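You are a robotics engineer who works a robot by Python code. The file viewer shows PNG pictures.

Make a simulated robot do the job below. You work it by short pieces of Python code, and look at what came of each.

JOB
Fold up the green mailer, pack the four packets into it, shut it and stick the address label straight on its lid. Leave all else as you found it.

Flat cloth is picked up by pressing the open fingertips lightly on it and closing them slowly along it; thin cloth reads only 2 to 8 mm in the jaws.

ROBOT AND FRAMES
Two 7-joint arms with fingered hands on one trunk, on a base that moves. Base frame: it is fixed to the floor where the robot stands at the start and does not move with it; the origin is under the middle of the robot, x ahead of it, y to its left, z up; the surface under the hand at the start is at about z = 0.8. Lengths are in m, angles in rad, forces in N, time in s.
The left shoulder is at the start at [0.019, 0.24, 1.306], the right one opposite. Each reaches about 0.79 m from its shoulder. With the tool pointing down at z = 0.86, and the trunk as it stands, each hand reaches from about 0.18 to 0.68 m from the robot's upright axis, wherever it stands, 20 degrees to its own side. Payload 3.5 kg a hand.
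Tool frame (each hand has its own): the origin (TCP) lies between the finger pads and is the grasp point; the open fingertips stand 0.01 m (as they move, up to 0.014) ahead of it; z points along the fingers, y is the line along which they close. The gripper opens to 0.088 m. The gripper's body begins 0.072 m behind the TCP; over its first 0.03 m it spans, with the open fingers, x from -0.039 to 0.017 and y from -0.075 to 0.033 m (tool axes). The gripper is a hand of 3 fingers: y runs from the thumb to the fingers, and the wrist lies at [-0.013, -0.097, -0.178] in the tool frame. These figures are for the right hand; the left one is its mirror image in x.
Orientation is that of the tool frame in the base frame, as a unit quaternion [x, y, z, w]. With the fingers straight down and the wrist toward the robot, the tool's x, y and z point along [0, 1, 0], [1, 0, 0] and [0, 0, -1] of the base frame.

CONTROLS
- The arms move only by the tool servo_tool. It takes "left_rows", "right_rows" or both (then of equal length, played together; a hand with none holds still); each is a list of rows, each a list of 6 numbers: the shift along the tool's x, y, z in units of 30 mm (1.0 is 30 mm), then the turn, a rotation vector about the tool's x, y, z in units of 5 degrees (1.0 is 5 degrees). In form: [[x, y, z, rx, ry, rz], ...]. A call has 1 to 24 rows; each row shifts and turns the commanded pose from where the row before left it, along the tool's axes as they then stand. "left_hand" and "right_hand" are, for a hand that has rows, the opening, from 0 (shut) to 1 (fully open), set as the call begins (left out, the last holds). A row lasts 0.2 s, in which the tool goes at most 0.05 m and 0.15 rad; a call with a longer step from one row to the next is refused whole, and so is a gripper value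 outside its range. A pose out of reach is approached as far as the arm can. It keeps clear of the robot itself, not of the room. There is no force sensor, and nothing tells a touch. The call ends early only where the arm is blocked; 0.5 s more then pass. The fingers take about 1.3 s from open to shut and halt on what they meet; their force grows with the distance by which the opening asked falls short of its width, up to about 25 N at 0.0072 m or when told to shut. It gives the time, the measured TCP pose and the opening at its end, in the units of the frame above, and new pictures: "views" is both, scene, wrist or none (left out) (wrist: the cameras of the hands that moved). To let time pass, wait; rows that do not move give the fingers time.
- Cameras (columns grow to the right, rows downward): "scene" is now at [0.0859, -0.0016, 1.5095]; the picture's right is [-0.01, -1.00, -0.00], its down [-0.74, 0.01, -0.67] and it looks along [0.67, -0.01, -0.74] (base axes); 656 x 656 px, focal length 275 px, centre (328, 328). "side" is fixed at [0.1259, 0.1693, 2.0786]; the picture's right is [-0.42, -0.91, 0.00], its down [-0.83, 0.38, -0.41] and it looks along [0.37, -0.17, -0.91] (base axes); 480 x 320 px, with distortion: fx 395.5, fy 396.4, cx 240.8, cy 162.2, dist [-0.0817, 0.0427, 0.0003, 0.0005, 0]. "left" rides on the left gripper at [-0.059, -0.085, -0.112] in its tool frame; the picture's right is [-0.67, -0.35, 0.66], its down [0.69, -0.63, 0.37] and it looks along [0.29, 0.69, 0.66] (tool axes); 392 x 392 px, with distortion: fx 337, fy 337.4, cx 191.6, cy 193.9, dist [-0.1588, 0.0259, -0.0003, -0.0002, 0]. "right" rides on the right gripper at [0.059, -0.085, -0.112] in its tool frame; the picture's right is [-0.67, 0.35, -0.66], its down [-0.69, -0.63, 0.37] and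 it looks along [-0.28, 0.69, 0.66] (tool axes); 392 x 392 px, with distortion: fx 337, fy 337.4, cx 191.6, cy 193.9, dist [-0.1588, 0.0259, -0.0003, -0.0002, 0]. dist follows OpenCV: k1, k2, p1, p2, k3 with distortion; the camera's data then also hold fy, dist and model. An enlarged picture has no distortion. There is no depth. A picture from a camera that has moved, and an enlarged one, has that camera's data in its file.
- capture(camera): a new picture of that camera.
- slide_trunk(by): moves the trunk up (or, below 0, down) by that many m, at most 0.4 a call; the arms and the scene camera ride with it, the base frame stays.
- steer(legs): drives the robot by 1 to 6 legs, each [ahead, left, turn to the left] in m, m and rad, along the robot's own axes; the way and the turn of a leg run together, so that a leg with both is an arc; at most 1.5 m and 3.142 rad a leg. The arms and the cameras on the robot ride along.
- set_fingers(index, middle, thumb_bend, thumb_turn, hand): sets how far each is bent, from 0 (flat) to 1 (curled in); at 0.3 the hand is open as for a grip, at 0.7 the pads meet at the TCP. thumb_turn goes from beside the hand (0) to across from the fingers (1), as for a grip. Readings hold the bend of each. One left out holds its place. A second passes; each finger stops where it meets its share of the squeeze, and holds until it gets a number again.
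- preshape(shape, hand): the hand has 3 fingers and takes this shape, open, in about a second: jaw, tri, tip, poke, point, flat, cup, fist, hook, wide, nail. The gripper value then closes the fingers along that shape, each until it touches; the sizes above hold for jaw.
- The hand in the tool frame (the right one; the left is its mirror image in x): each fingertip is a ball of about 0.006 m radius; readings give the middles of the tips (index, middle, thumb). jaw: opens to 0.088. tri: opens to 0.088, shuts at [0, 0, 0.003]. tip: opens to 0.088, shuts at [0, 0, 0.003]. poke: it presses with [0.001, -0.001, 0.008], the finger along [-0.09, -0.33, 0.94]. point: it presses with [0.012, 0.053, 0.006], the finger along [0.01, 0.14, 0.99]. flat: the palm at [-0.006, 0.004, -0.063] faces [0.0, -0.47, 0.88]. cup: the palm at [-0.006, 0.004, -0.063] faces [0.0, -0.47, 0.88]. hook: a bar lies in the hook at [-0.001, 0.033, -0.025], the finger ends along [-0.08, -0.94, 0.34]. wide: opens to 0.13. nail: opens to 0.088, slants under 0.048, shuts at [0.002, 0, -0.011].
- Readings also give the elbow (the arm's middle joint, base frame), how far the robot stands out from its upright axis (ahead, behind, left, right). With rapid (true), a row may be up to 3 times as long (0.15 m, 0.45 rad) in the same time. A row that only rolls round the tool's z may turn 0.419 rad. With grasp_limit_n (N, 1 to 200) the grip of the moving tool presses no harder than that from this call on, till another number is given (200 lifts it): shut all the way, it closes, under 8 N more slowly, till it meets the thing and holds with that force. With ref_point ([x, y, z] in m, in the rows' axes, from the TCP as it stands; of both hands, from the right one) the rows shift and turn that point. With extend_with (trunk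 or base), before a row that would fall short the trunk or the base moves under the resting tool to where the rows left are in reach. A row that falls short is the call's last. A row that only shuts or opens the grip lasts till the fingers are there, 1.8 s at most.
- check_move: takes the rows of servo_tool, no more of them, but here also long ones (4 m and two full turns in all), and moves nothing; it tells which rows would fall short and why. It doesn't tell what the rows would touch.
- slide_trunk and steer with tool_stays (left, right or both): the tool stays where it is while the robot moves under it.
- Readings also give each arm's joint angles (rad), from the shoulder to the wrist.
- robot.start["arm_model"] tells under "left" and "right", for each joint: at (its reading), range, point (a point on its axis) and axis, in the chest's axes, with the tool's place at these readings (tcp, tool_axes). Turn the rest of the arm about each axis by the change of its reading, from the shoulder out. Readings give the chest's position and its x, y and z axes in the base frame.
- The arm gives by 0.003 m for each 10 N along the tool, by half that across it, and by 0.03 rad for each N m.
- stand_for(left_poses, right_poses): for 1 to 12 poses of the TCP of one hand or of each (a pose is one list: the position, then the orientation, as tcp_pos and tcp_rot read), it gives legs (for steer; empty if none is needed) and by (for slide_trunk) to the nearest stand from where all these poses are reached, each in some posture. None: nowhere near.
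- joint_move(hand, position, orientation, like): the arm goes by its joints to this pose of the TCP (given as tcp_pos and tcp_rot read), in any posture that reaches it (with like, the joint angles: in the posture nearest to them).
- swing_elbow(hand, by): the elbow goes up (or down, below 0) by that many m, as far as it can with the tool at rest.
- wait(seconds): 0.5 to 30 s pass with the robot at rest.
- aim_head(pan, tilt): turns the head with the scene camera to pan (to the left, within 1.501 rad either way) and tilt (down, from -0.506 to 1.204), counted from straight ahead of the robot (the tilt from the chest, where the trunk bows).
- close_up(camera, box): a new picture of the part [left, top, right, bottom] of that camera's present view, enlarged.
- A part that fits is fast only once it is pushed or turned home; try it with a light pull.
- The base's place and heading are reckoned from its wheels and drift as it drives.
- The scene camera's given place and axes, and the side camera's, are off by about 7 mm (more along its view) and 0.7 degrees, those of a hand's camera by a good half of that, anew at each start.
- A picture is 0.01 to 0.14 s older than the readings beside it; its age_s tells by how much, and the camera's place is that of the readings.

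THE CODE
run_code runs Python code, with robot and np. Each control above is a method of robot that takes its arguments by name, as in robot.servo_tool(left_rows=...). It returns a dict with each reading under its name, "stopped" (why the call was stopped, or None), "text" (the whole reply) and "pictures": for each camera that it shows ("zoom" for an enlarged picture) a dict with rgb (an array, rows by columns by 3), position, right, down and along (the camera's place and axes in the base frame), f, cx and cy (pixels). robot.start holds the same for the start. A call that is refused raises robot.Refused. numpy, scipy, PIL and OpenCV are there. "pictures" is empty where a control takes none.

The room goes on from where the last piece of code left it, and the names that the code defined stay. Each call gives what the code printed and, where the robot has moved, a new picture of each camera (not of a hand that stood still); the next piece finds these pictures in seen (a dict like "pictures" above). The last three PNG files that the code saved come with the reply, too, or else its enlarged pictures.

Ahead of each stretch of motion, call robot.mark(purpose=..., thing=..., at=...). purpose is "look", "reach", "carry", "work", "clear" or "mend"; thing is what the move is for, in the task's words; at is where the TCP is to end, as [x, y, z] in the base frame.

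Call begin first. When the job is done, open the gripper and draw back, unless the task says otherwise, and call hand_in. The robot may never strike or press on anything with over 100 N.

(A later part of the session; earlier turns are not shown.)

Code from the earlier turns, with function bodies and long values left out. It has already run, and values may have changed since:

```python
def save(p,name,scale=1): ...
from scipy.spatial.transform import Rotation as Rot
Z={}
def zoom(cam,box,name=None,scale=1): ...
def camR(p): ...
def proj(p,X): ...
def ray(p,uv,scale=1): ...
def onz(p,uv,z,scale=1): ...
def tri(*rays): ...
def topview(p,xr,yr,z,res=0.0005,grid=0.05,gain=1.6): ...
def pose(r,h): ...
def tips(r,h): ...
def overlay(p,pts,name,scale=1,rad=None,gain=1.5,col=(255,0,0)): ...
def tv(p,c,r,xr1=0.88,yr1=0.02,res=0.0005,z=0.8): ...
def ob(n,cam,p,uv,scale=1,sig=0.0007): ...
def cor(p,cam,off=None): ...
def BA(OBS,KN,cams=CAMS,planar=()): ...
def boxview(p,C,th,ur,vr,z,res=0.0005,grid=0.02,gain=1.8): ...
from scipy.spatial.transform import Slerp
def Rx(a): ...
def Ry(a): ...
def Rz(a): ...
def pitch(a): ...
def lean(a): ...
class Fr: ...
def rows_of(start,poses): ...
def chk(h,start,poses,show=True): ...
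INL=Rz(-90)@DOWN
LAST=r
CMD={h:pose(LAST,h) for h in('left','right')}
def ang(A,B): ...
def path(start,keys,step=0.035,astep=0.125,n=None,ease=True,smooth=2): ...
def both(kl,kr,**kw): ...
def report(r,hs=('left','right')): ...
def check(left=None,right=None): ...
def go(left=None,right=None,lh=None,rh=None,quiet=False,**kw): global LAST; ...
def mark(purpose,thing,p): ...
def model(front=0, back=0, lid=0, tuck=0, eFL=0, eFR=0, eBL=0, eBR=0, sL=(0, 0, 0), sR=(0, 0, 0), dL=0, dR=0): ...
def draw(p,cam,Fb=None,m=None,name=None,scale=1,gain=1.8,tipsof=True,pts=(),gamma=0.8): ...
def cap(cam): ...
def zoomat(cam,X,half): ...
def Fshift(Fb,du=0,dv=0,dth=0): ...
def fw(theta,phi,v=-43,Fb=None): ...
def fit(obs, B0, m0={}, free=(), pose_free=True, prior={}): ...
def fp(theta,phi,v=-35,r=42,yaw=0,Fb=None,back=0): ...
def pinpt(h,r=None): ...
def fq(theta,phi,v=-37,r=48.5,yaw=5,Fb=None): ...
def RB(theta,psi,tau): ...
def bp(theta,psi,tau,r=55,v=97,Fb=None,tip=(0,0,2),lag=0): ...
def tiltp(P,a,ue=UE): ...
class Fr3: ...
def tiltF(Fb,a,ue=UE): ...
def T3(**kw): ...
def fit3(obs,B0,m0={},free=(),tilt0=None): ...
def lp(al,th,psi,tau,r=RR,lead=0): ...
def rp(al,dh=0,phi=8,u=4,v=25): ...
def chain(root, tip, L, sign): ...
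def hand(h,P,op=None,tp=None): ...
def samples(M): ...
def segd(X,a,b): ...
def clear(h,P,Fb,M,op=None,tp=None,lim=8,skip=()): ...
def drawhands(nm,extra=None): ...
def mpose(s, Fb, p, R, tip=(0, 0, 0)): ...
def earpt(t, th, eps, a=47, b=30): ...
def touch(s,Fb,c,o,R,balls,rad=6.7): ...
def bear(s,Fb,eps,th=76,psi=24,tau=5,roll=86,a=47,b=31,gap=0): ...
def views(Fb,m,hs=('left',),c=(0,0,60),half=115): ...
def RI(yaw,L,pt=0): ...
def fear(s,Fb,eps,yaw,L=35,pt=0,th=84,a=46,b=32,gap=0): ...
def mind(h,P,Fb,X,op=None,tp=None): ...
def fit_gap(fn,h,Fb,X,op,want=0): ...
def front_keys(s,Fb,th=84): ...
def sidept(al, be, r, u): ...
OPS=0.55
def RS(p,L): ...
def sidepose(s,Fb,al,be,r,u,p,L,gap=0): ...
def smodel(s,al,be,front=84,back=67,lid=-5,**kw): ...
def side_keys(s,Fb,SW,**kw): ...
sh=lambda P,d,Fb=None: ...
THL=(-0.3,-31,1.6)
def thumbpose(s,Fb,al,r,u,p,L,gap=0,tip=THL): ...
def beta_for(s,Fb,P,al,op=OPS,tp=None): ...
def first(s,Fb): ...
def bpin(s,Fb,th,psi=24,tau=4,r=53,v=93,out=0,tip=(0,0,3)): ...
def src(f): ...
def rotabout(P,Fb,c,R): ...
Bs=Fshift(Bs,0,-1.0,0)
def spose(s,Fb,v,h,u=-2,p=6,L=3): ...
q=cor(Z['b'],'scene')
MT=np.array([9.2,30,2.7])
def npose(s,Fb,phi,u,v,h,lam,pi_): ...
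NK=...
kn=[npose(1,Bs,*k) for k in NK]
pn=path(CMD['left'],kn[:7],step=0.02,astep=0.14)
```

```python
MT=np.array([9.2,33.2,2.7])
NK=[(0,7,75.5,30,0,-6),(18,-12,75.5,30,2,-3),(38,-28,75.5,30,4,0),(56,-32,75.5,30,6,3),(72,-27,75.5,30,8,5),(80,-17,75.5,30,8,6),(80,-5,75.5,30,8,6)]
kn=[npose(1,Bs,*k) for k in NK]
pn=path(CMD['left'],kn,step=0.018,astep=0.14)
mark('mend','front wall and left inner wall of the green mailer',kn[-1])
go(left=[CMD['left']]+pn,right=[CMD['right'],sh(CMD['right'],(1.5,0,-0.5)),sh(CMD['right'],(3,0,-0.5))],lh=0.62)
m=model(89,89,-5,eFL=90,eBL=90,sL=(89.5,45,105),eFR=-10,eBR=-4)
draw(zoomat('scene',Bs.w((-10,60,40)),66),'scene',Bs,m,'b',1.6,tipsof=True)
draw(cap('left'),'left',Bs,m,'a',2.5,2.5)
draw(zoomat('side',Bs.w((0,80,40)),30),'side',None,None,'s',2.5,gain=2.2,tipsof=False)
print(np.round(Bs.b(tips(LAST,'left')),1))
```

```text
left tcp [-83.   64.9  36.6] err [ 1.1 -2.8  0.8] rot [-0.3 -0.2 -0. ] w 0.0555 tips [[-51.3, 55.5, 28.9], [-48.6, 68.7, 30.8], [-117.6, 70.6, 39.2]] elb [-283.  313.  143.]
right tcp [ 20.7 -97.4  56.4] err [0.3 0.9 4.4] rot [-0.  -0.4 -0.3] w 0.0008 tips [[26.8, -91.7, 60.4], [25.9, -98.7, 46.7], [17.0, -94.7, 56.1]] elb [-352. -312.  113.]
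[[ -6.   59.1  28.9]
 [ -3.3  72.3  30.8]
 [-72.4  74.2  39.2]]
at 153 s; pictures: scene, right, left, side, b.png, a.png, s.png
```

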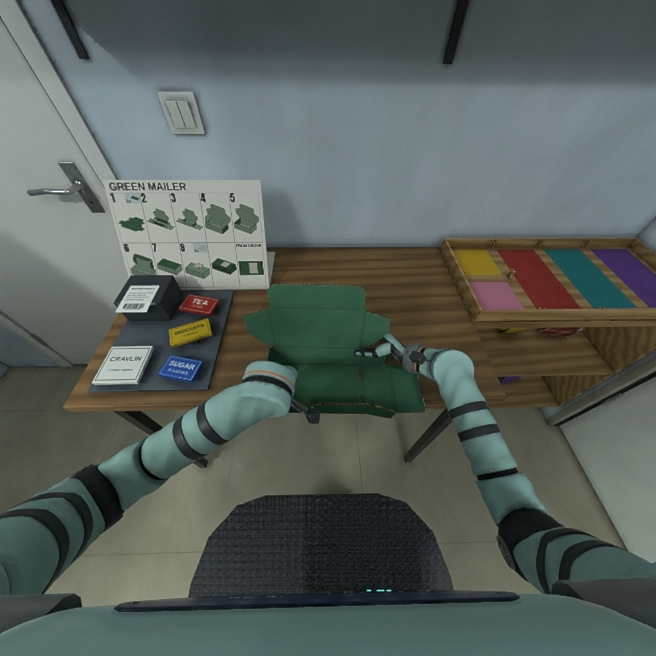

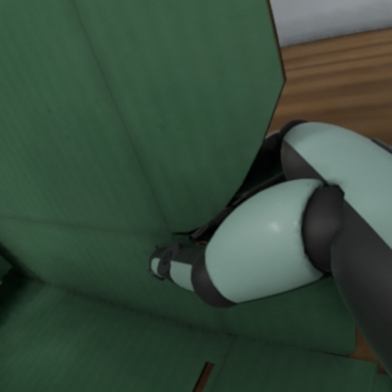

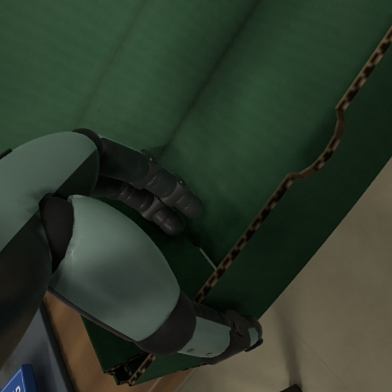

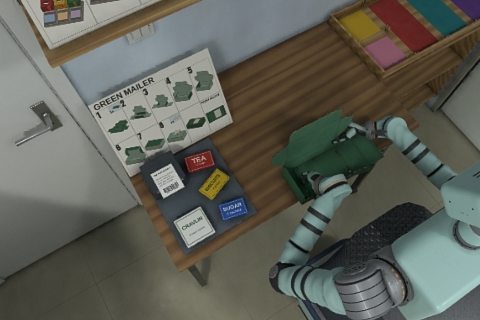

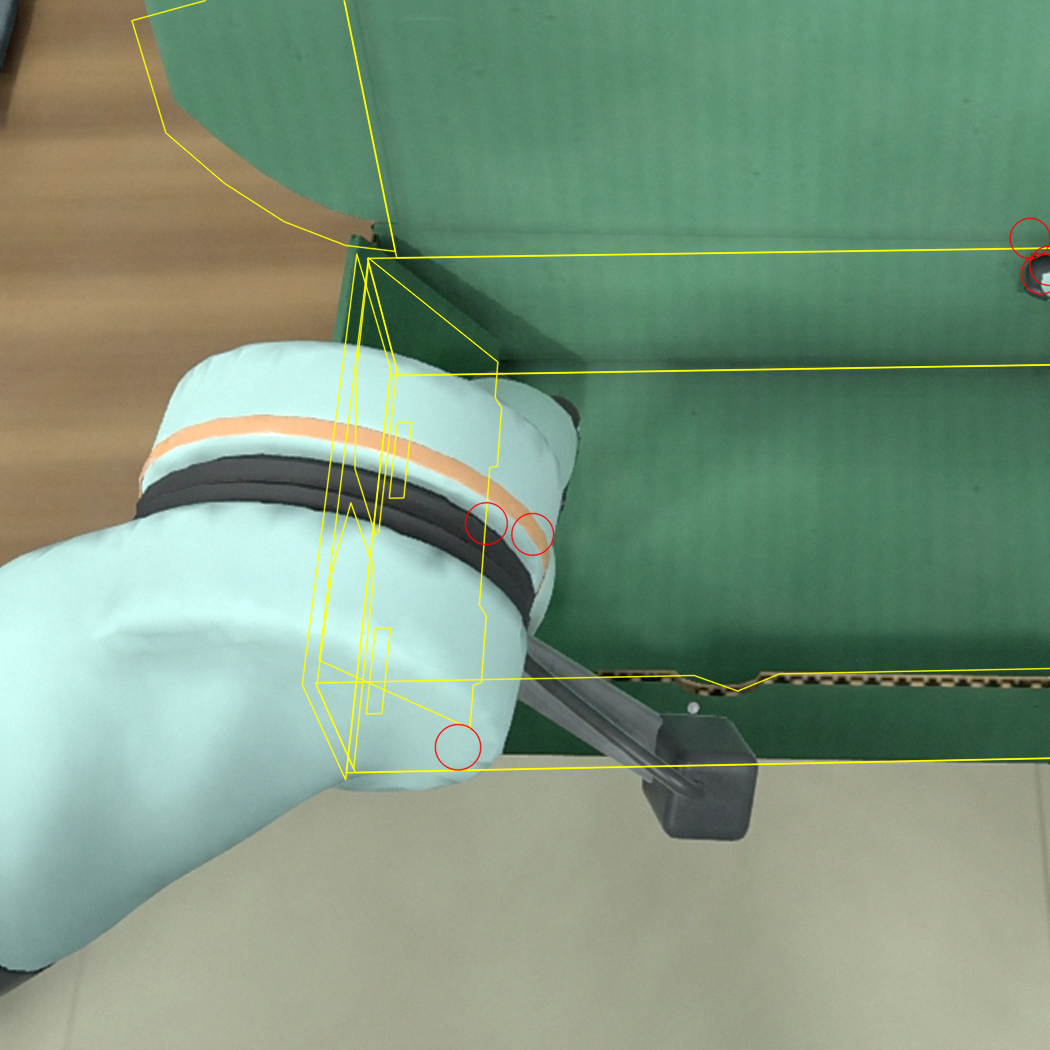

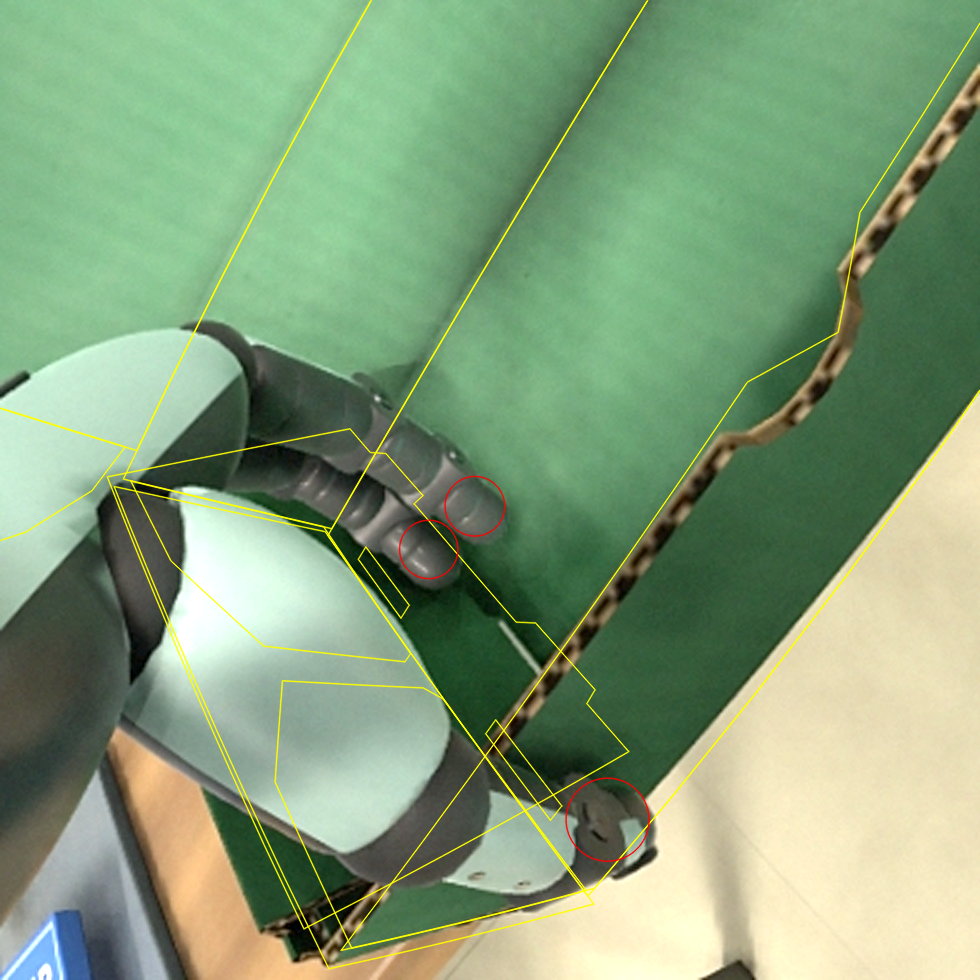

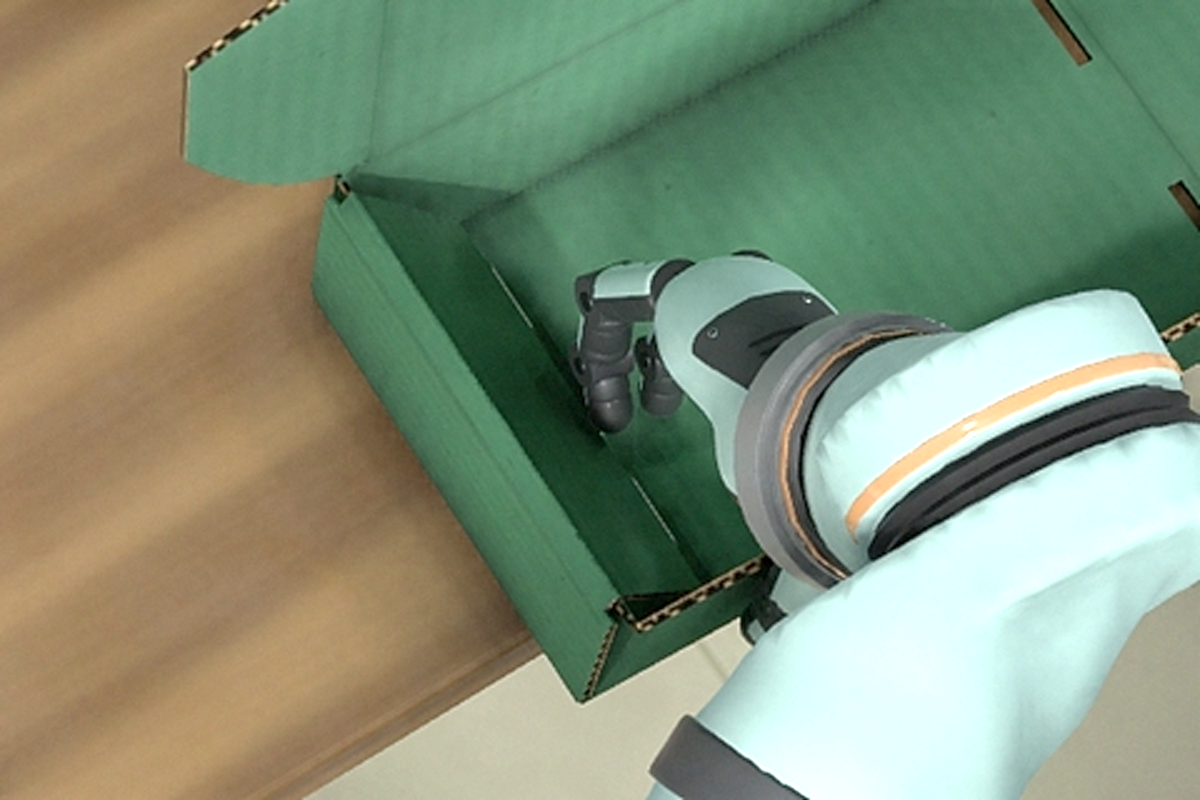

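```python
draw(zoomat('scene',Bs.w((-10,-130,20)),56),'scene',None,None,'d',1.6,tipsof=False)
draw(zoomat('left',Bs.w((-62,105,55)),60),'left',None,None,'e',2.5,3.5,tipsof=False)
draw(zoomat('scene',Bs.w((62,100,45)),24),'scene',None,None,'f',1.6,gain=2.6,tipsof=False,gamma=0.7)
```

```text
at 153 s; pictures: d.png, e.png, f.png
```

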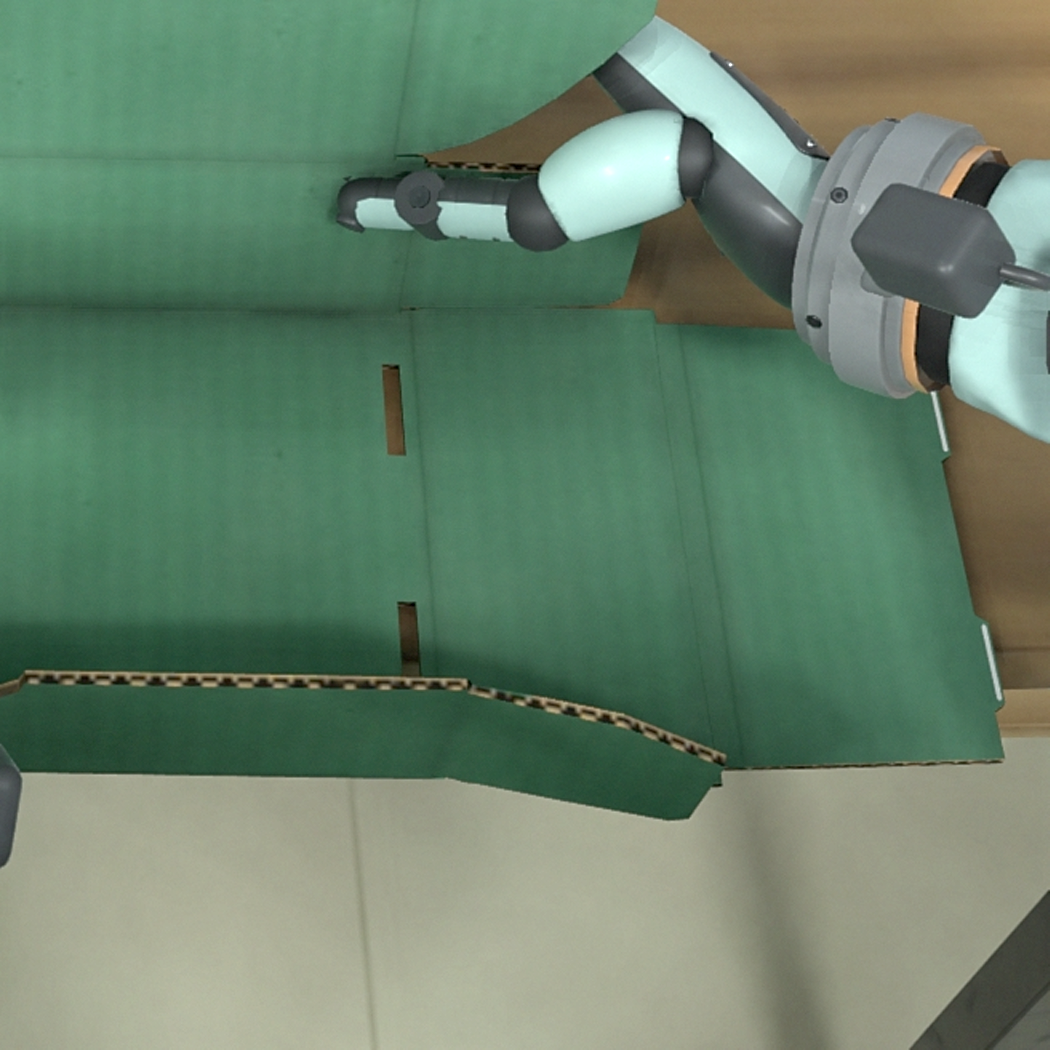

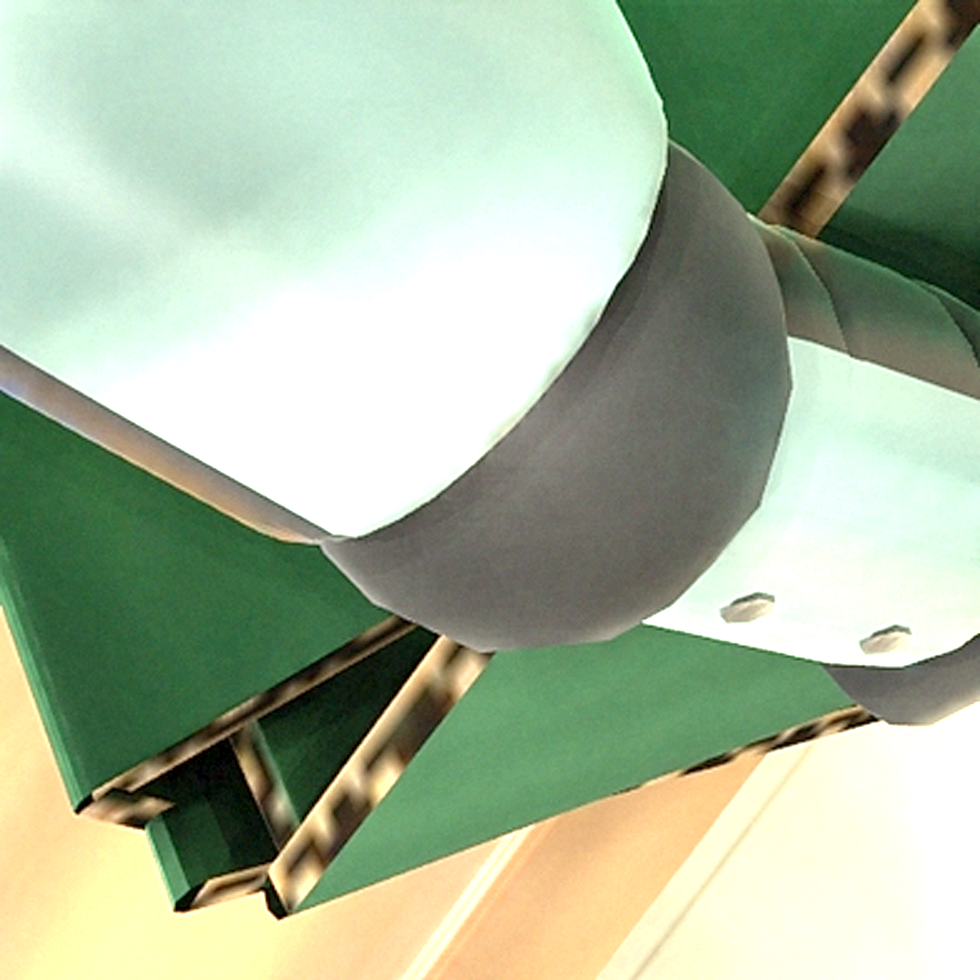

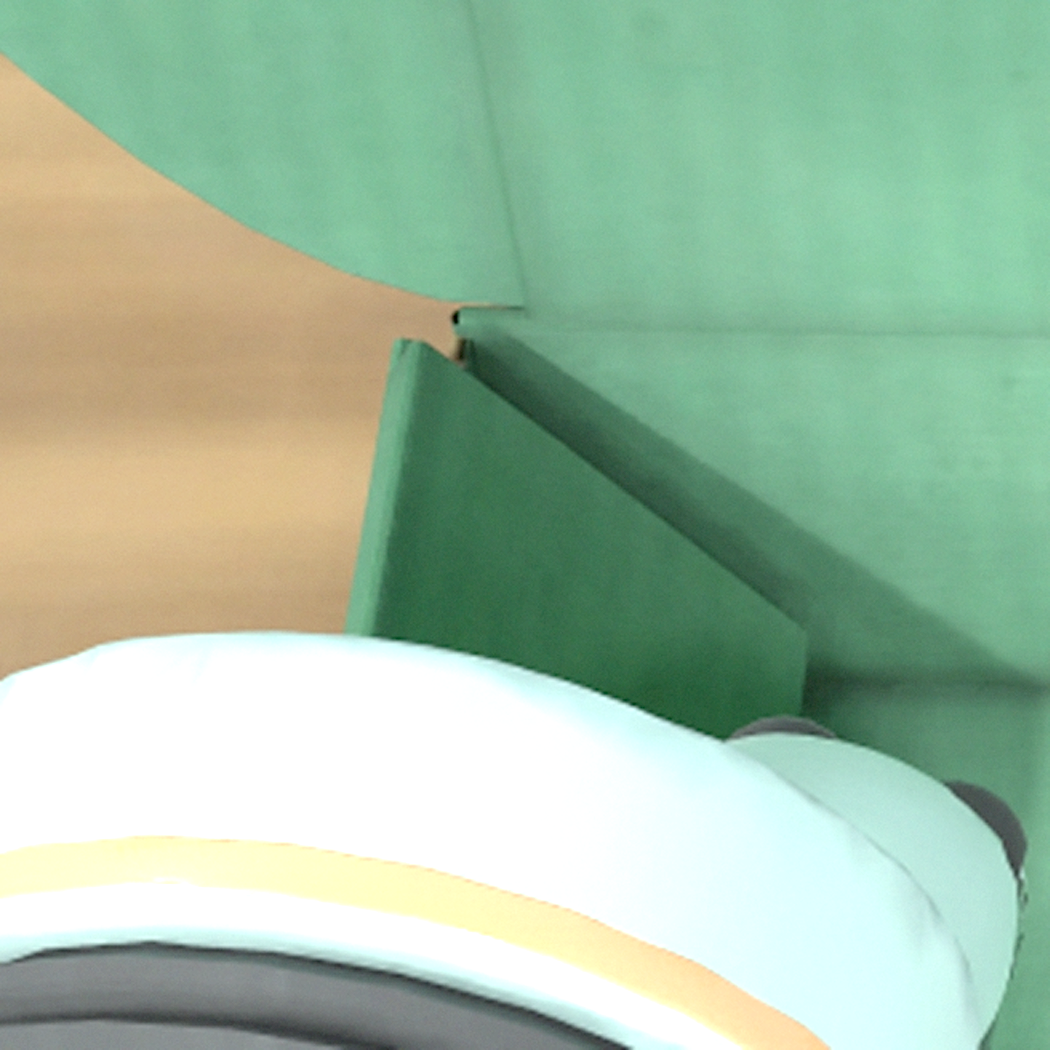

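```python
obs=[('d',(394,410),'slot-11','c'),('d',(653,310),'oR',2),('d',(1003,760),'iR',11),('d',(469,684),'front',1),('d',(447,777),'front',0),('d',(428,162),'back',1),('d',(25,677),'front',2),
('f',(459,318),'back',2),('f',(806,628),'iL',2),('f',(410,341),'iL',1),('e',(283,897),'front',5),('e',(185,895),'oL',3),('e',(88,807),'iL',0)]
B2,m2=fit(obs,Bs,dict(front=84,back=85,sL=[87,37,110],sR=[0,0,0]),free=('front','back',('sL',0),('sL',1),('sL',2)))
print(np.round(B2.b(tips(LAST,'left')),1), np.round(B2.b(tips(LAST,'right')),1))
```

```text
box in F [-43.1  -1.7   0. ] yaw -2.02 {'front': np.float64(85.8), 'back': np.float64(84.9), 'sL': array([ 87.8,  24. , 122.2]), 'sR': array([0, 0, 0])} res [[0.3, 0.2], [0.2, -0.3], [1.1, 0.1], [0.7, 0.4], [-2.6, -0.3], [-0.4, -0.7], [0.6, 0.7], [-0.3, 0.7], [0.1, 0.4], [0.0, 0.9], [-0.5, -1.0], [-0.1, -0.1], [-0.9, -0.4]]
[[-10.2  56.8  28.9]
 [ -8.   70.1  30.8]
 [-77.1  69.6  39.2]] [[ 73.  -87.5  60.4]
 [ 72.4 -94.6  46.7]
 [ 63.3 -90.8  56.1]]
at 153 s; pictures: none, as the robot has not moved
```

```python
Bs=B2
print(np.round(Bs.b(CMD['left'][0]+CMD['left'][1]@MT/1000),1))
NK=[(78,-19,73.5,30,8,6),(70,-28,73.5,30,8,5),(56,-32,73.5,30,6,3),(38,-28,73.5,30,4,0),(18,-14,73.5,30,2,-3),(2,2,74,30,0,-5)]
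kn=[npose(1,Bs,*k) for k in NK]
pn=path(CMD['left'],kn,step=0.018,astep=0.14)
mark('mend','left inner wall of the green mailer',kn[-1])
go(left=pn)
m=model(86,85,-5,eFL=90,eBL=90,sL=(88,26,122),eFR=-10,eBR=-4)
draw(zoomat('scene',Bs.w((-10,60,40)),66),'scene',Bs,m,'b',1.6,tipsof=True)
draw(cap('left'),'left',Bs,m,'a',2.5,2.5)
print(np.round(Bs.b(tips(LAST,'left')),1))
```

```text
[-9.7 73.2 30. ]
left tcp [-47.2 104.1  30.6] err [ 0.7 -1.3 -1.2] rot [-0.1 -0.3 -0.1] w 0.0549 tips [[-51.6, 70.6, 27.3], [-38.3, 69.5, 28.0], [-45.9, 138.9, 28.0]] elb [-232.  423.  253.]
[[-11.   72.   27.3]
 [  2.3  71.3  28. ]
 [ -7.7 140.4  28. ]]
at 156 s; pictures: scene, left, side, b.png, a.png
```

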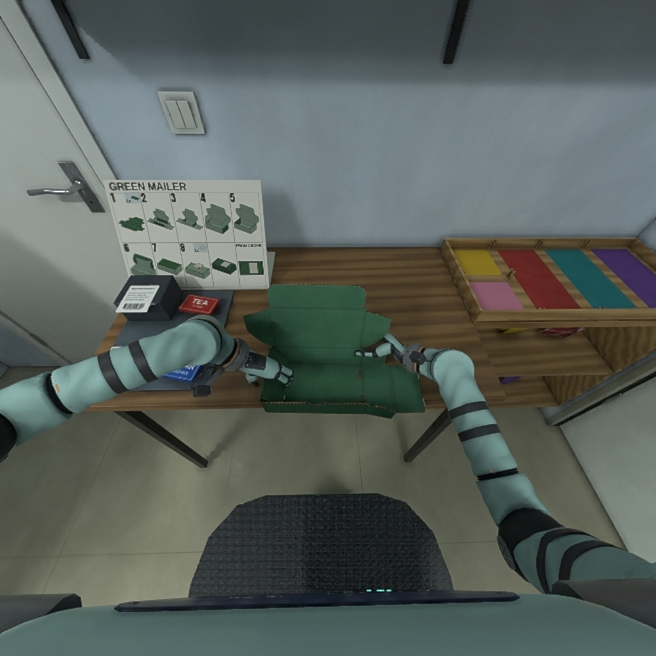

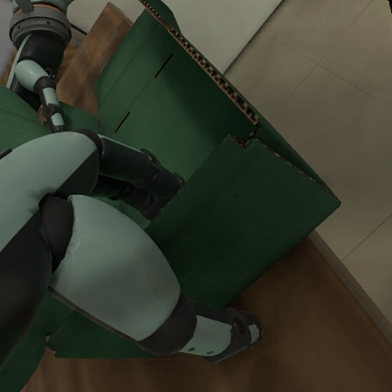

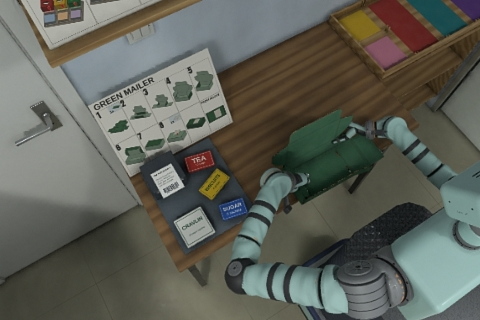

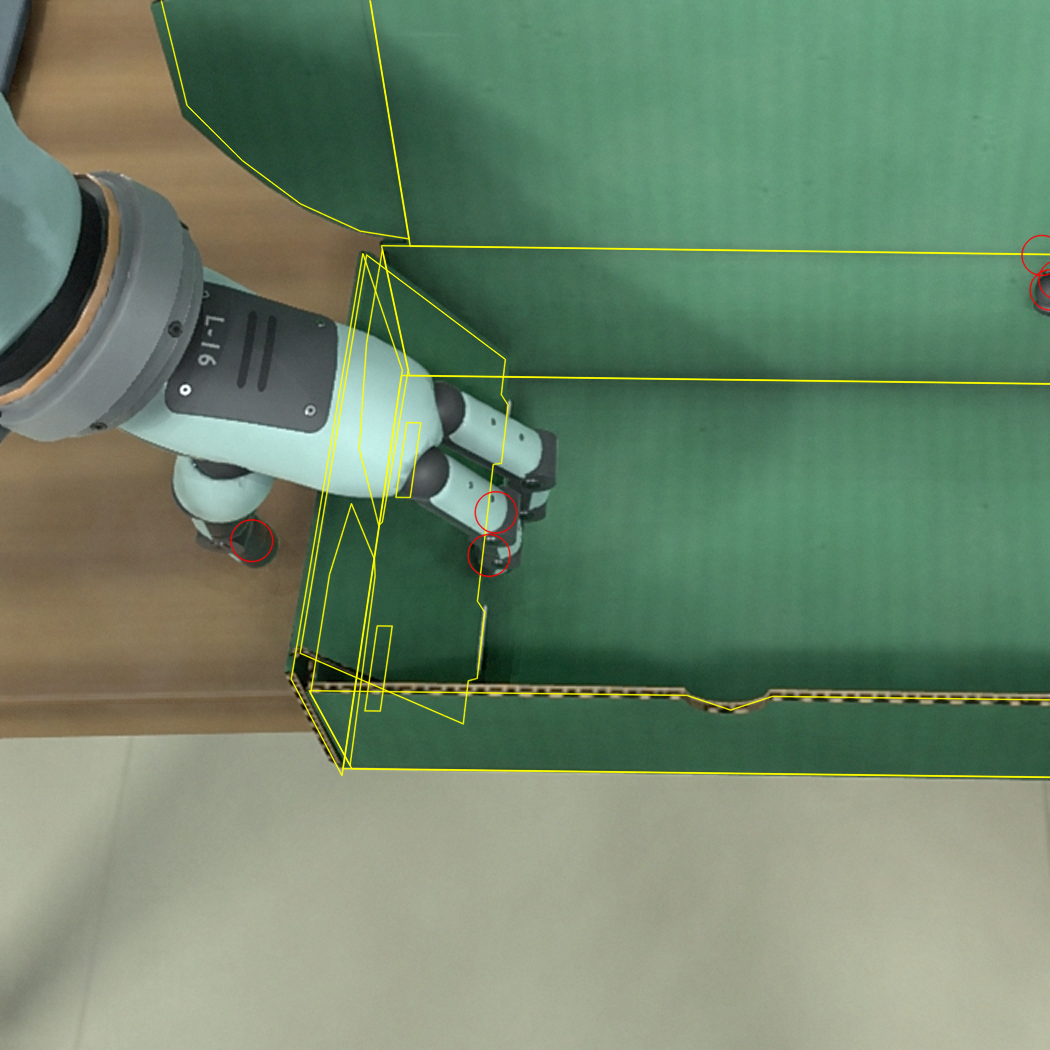

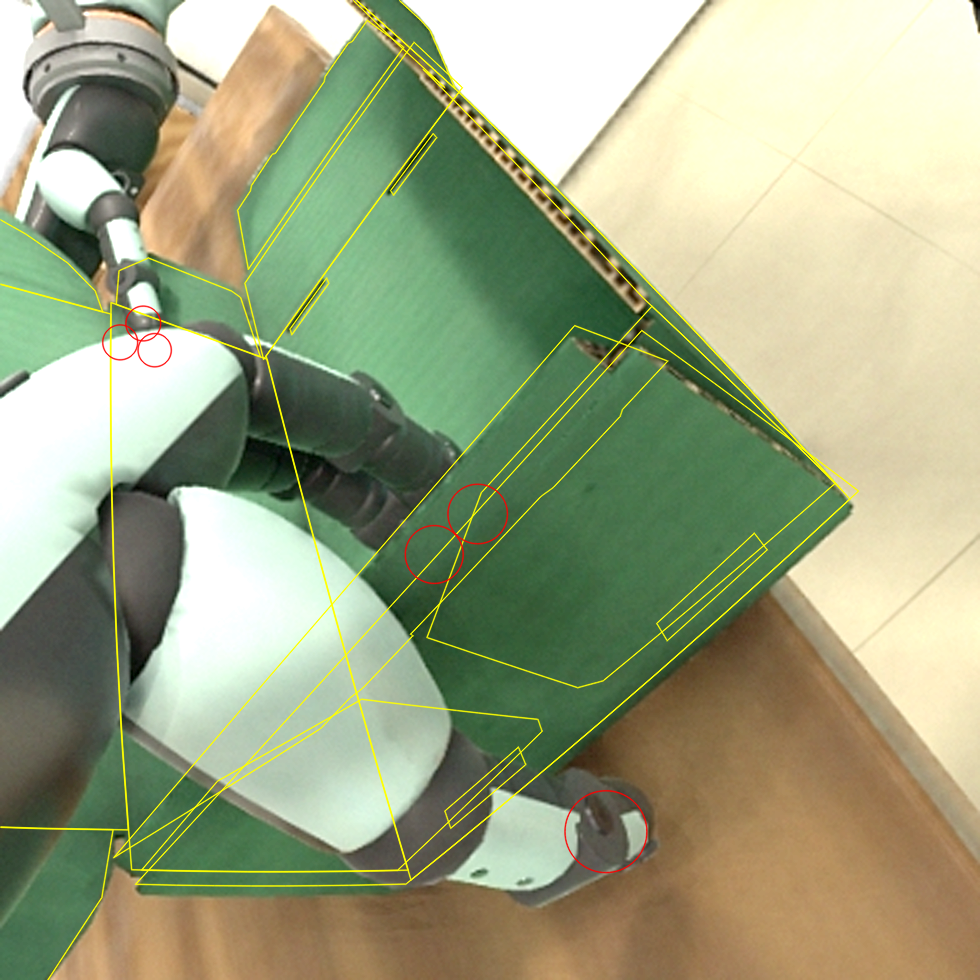

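```python
P=sh(CMD['left'],(0,1,-2),Bs)
mark('work','left inner wall of the green mailer',P)
go(left=[P],right=[sh(CMD['right'],(-2,0,0))],lh=0.3,quiet=True)
go(left=[P],lh=0.0)
m=model(86,86,-5,eFL=90,eBL=90,sL=(90,50,130),eFR=-10,eBR=-4)
draw(zoomat('scene',Bs.w((-10,80,40)),50),'scene',None,None,'b',1.6,gain=2.2,tipsof=False)
draw(cap('left'),'left',Bs,m,'a',2.5,2.5)
print(np.round(Bs.b(tips(LAST,'left')),1)); print(LAST['left_fingertips'])
```

```text
left tcp [-47.4 105.7  27. ] err [ 0.4 -0.7 -2.8] rot [-0.  -0.2 -0. ] w 0.0236 tips [[-52.0, 88.9, 23.0], [-38.5, 87.9, 25.6], [-47.7, 116.2, 25.5]] elb [-231.  425.  253.]
[[-12.1  90.2  23. ]
 [  1.5  89.7  25.6]
 [ -8.7 117.6  25.5]]
[[-0.0049, 0.0168, 0.0036], [0.0088, 0.0178, 0.0023], [-0.0004, -0.0105, 0.0014]]
at 159 s; pictures: scene, left, side, b.png, a.png
```

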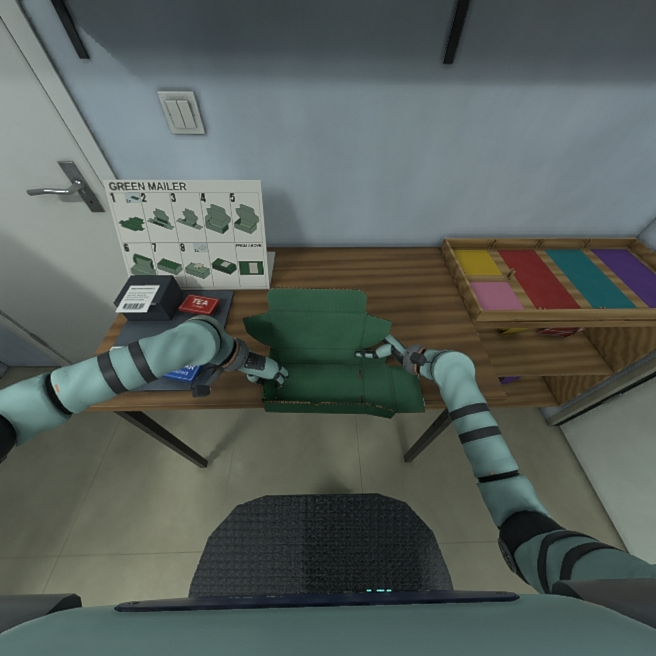

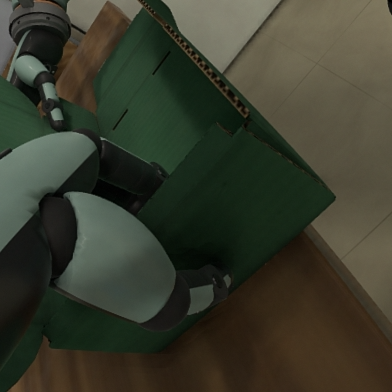

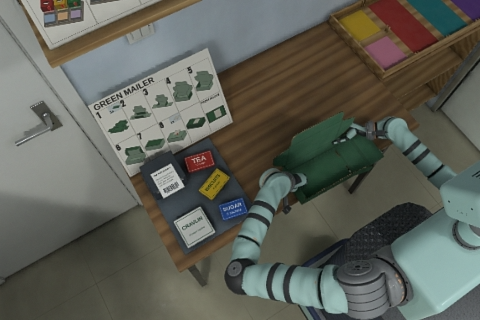

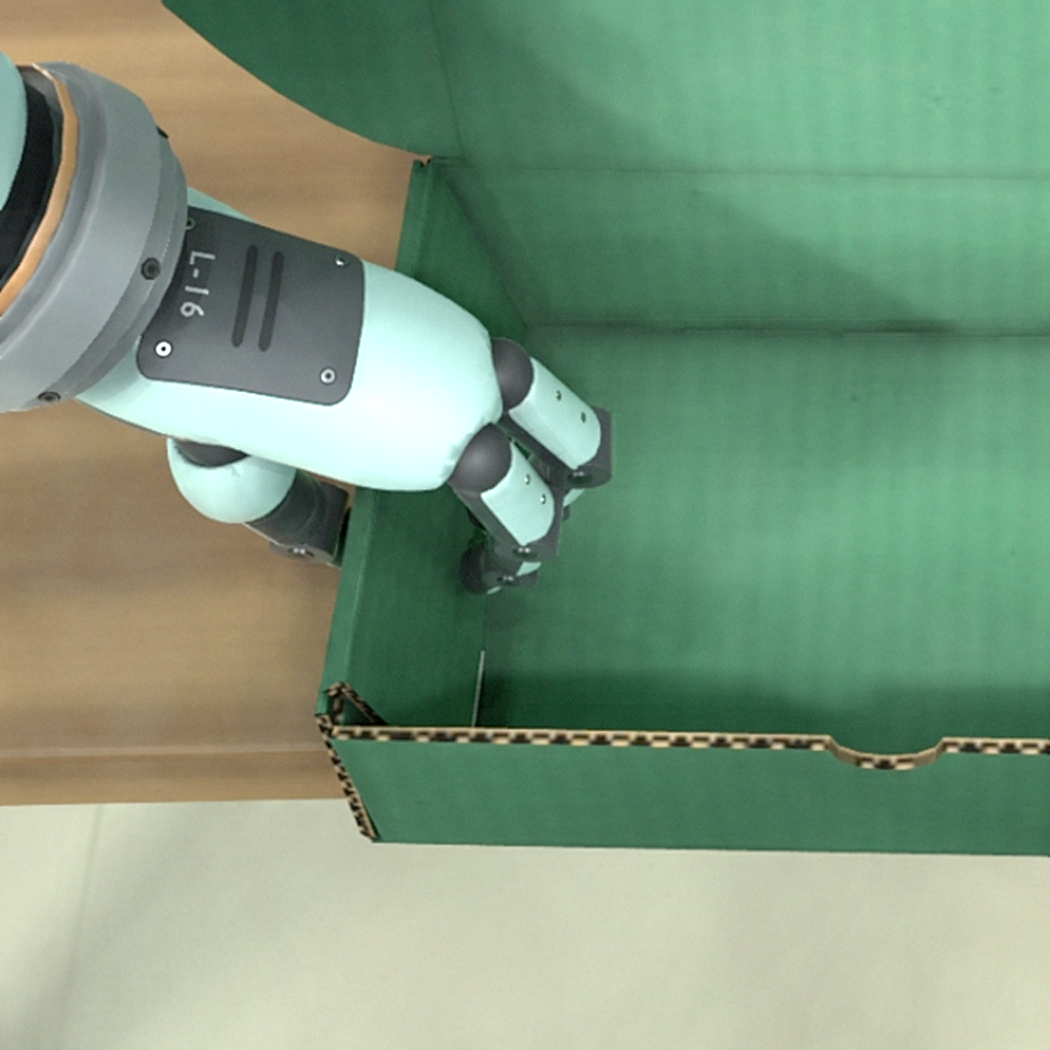

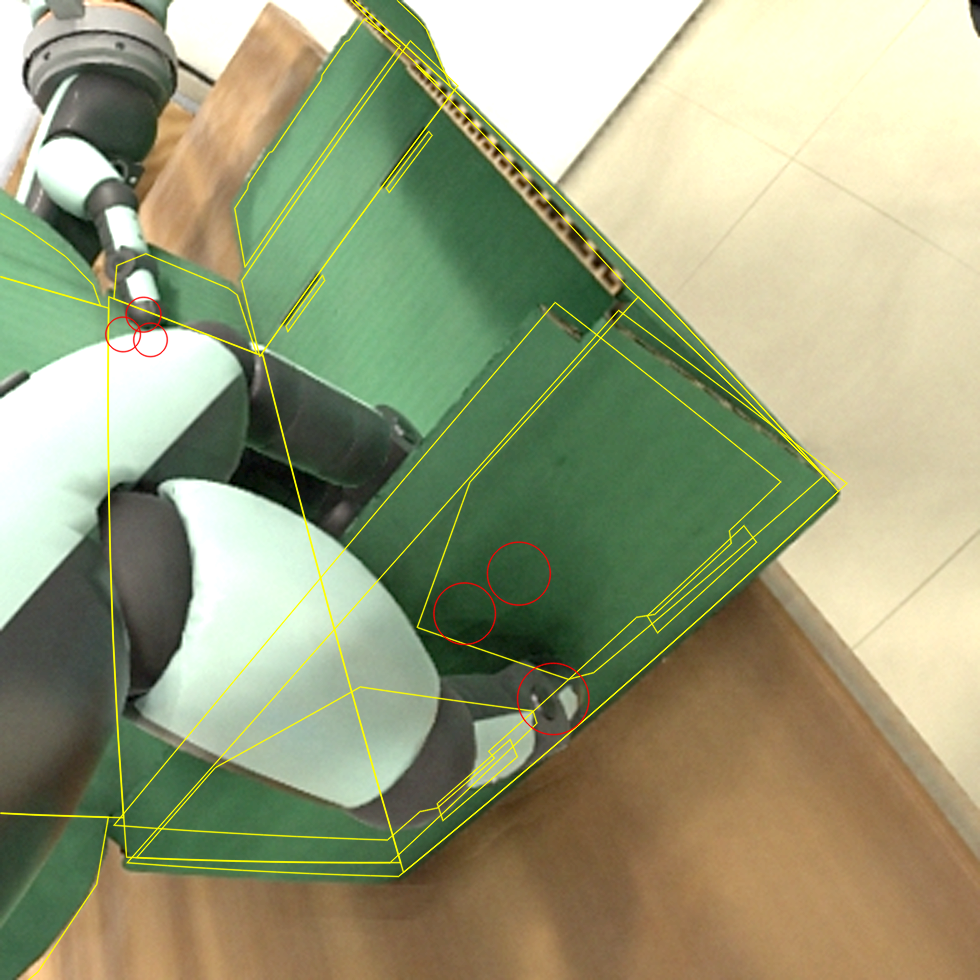

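```python
draw(zoomat('scene',Bs.w((-55,100,45)),16),'scene',None,None,'b',1.6,gain=2.6,tipsof=False,gamma=0.7)
draw(zoomat('left',Bs.w((-62,107,66)),45),'left',None,None,'a',2.5,3.5,tipsof=False)
draw(zoomat('left',Bs.w((62,108,62)),45),'left',None,None,'e',2.5,3.5,tipsof=False)
```

```text
at 159 s; pictures: b.png, a.png, e.png
```

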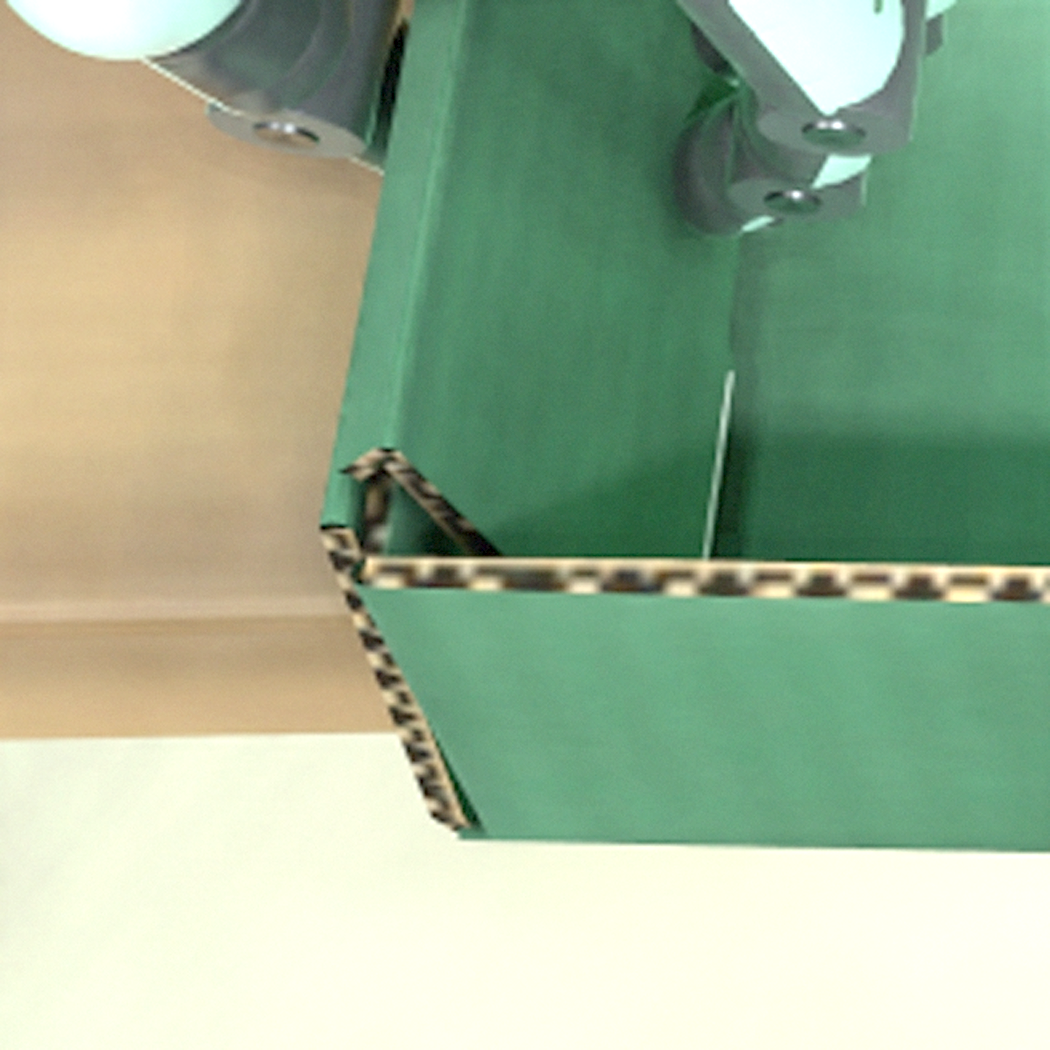

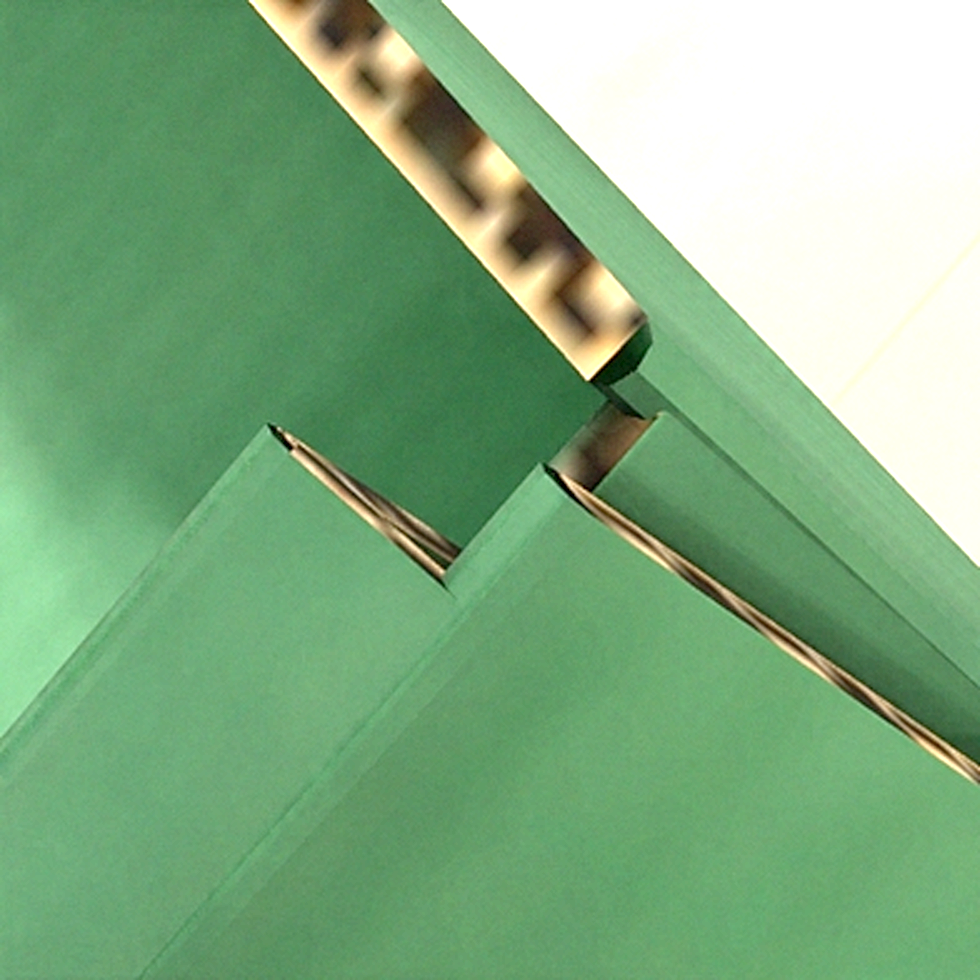

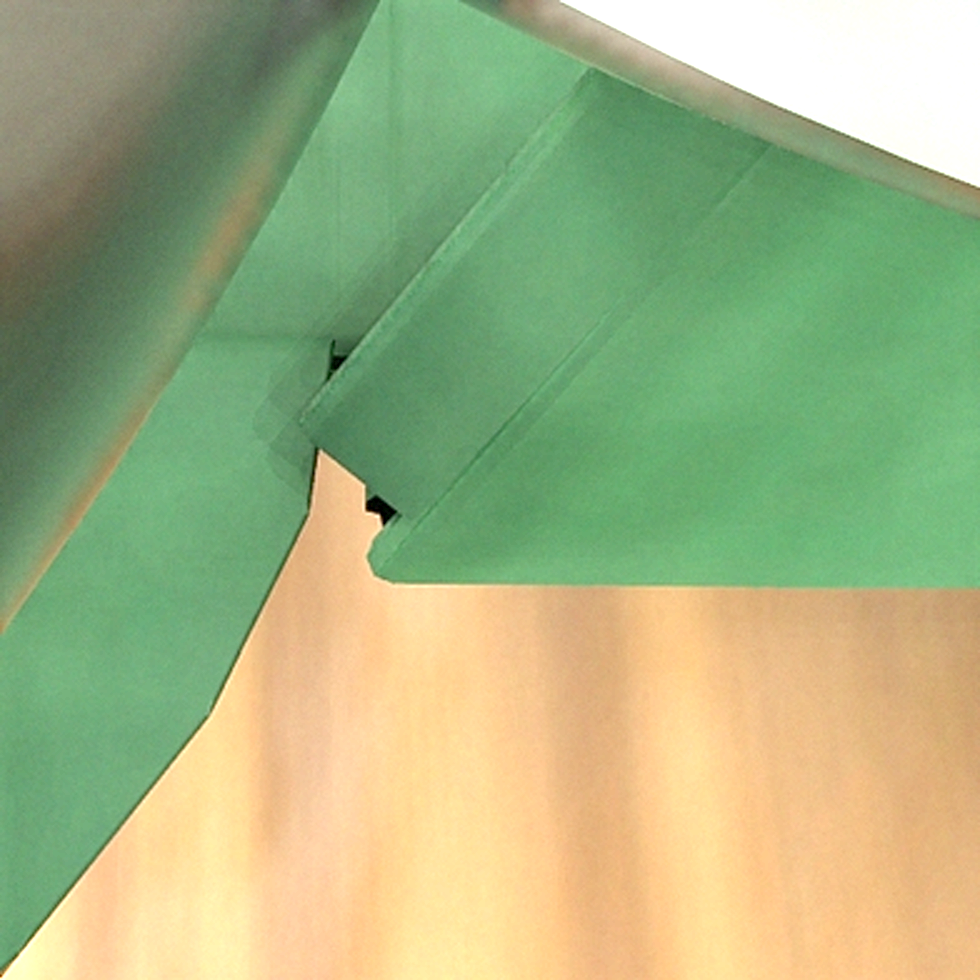

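```python
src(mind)
def toppose(s,Fb,u,v,h,p=6,L=0,tip=(2,4.5,2.8)):
    # the other hand presses the top strip of side s with its two fingertips (v is counted towards that side)
    return mpose(-s,Fb,(u,-v,h),RS(p,L),tip)
G=CMD['right']; zt=G[1][:,2]
k1=(G[0]-zt*0.062+np.array([0,0,0.003]),G[1])
k2=(Bs.w((38,-158,98)),Slerp([0,1],Rot.from_matrix([G[1],toppose(1,Bs,0,0,0)[1]]))(0.15).as_matrix())
k3=(Bs.w((5,-110,118)),Slerp([0,1],Rot.from_matrix([G[1],toppose(1,Bs,0,0,0)[1]]))(0.45).as_matrix())
k4=toppose(1,Bs,25,10,112,p=12,L=12)
k5=toppose(1,Bs,37,80,97,p=6)
k6=toppose(1,Bs,37,105.5,87,p=6)
pA=path(G,[k1,k2,k3,k4,k5,k6],step=0.04,astep=0.14); print(len(pA))
M=model(87,87,-5,eFL=90,eBL=90,sL=(90,45,123),eFR=-10,eBR=-4)
HL=hand('left',pose(LAST,'left'),tp=LAST['left_fingertips'])
def hh(HA,HB):
    best=(1e9,)
    for n,a,b,r in HA:
        X=np.linspace(a,b,9)*1000
        for n2,a2,b2,r2 in HB:
            d=segd(X,a2*1000,b2*1000).min()-r-r2
            if d<best[0]: best=(round(d),n,n2)
    return best
for i,P in enumerate(pA+[toppose(1,Bs,37,105.5,72,p=6)]):
    op=0.42 if i<6 else 0
    print(i,np.round(Bs.b(P[0])),clear('right',P,Bs,M,op=op,lim=6)[:4],hh(hand('right',P,op),HL))
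check(right=pA+[toppose(1,Bs,37,105.5,62,p=6)])
```

```text
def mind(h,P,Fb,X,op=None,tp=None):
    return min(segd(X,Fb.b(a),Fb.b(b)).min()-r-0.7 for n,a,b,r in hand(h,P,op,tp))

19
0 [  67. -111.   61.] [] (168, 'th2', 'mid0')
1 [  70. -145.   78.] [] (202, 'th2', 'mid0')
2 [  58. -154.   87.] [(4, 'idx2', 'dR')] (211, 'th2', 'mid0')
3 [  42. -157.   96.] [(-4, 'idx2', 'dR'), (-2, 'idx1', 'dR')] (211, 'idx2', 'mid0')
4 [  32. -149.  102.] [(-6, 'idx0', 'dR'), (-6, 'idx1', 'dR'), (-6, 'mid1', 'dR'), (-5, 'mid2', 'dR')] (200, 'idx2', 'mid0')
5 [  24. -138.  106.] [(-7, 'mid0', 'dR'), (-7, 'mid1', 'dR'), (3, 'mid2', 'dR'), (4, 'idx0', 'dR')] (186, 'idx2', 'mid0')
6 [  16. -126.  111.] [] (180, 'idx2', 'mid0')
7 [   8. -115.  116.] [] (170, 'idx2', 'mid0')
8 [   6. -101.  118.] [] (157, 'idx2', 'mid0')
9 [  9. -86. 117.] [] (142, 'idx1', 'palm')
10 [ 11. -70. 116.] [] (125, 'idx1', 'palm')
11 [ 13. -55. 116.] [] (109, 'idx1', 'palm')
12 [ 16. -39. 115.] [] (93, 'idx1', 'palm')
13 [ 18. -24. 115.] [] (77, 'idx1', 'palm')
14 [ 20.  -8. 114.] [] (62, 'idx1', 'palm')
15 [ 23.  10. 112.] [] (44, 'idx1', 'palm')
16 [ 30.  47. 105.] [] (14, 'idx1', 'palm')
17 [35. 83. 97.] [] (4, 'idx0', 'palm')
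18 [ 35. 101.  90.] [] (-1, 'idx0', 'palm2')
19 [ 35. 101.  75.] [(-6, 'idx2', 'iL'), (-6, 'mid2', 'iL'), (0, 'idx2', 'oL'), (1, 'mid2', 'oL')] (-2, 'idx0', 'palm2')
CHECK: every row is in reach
at 159 s; pictures: scene, side
```

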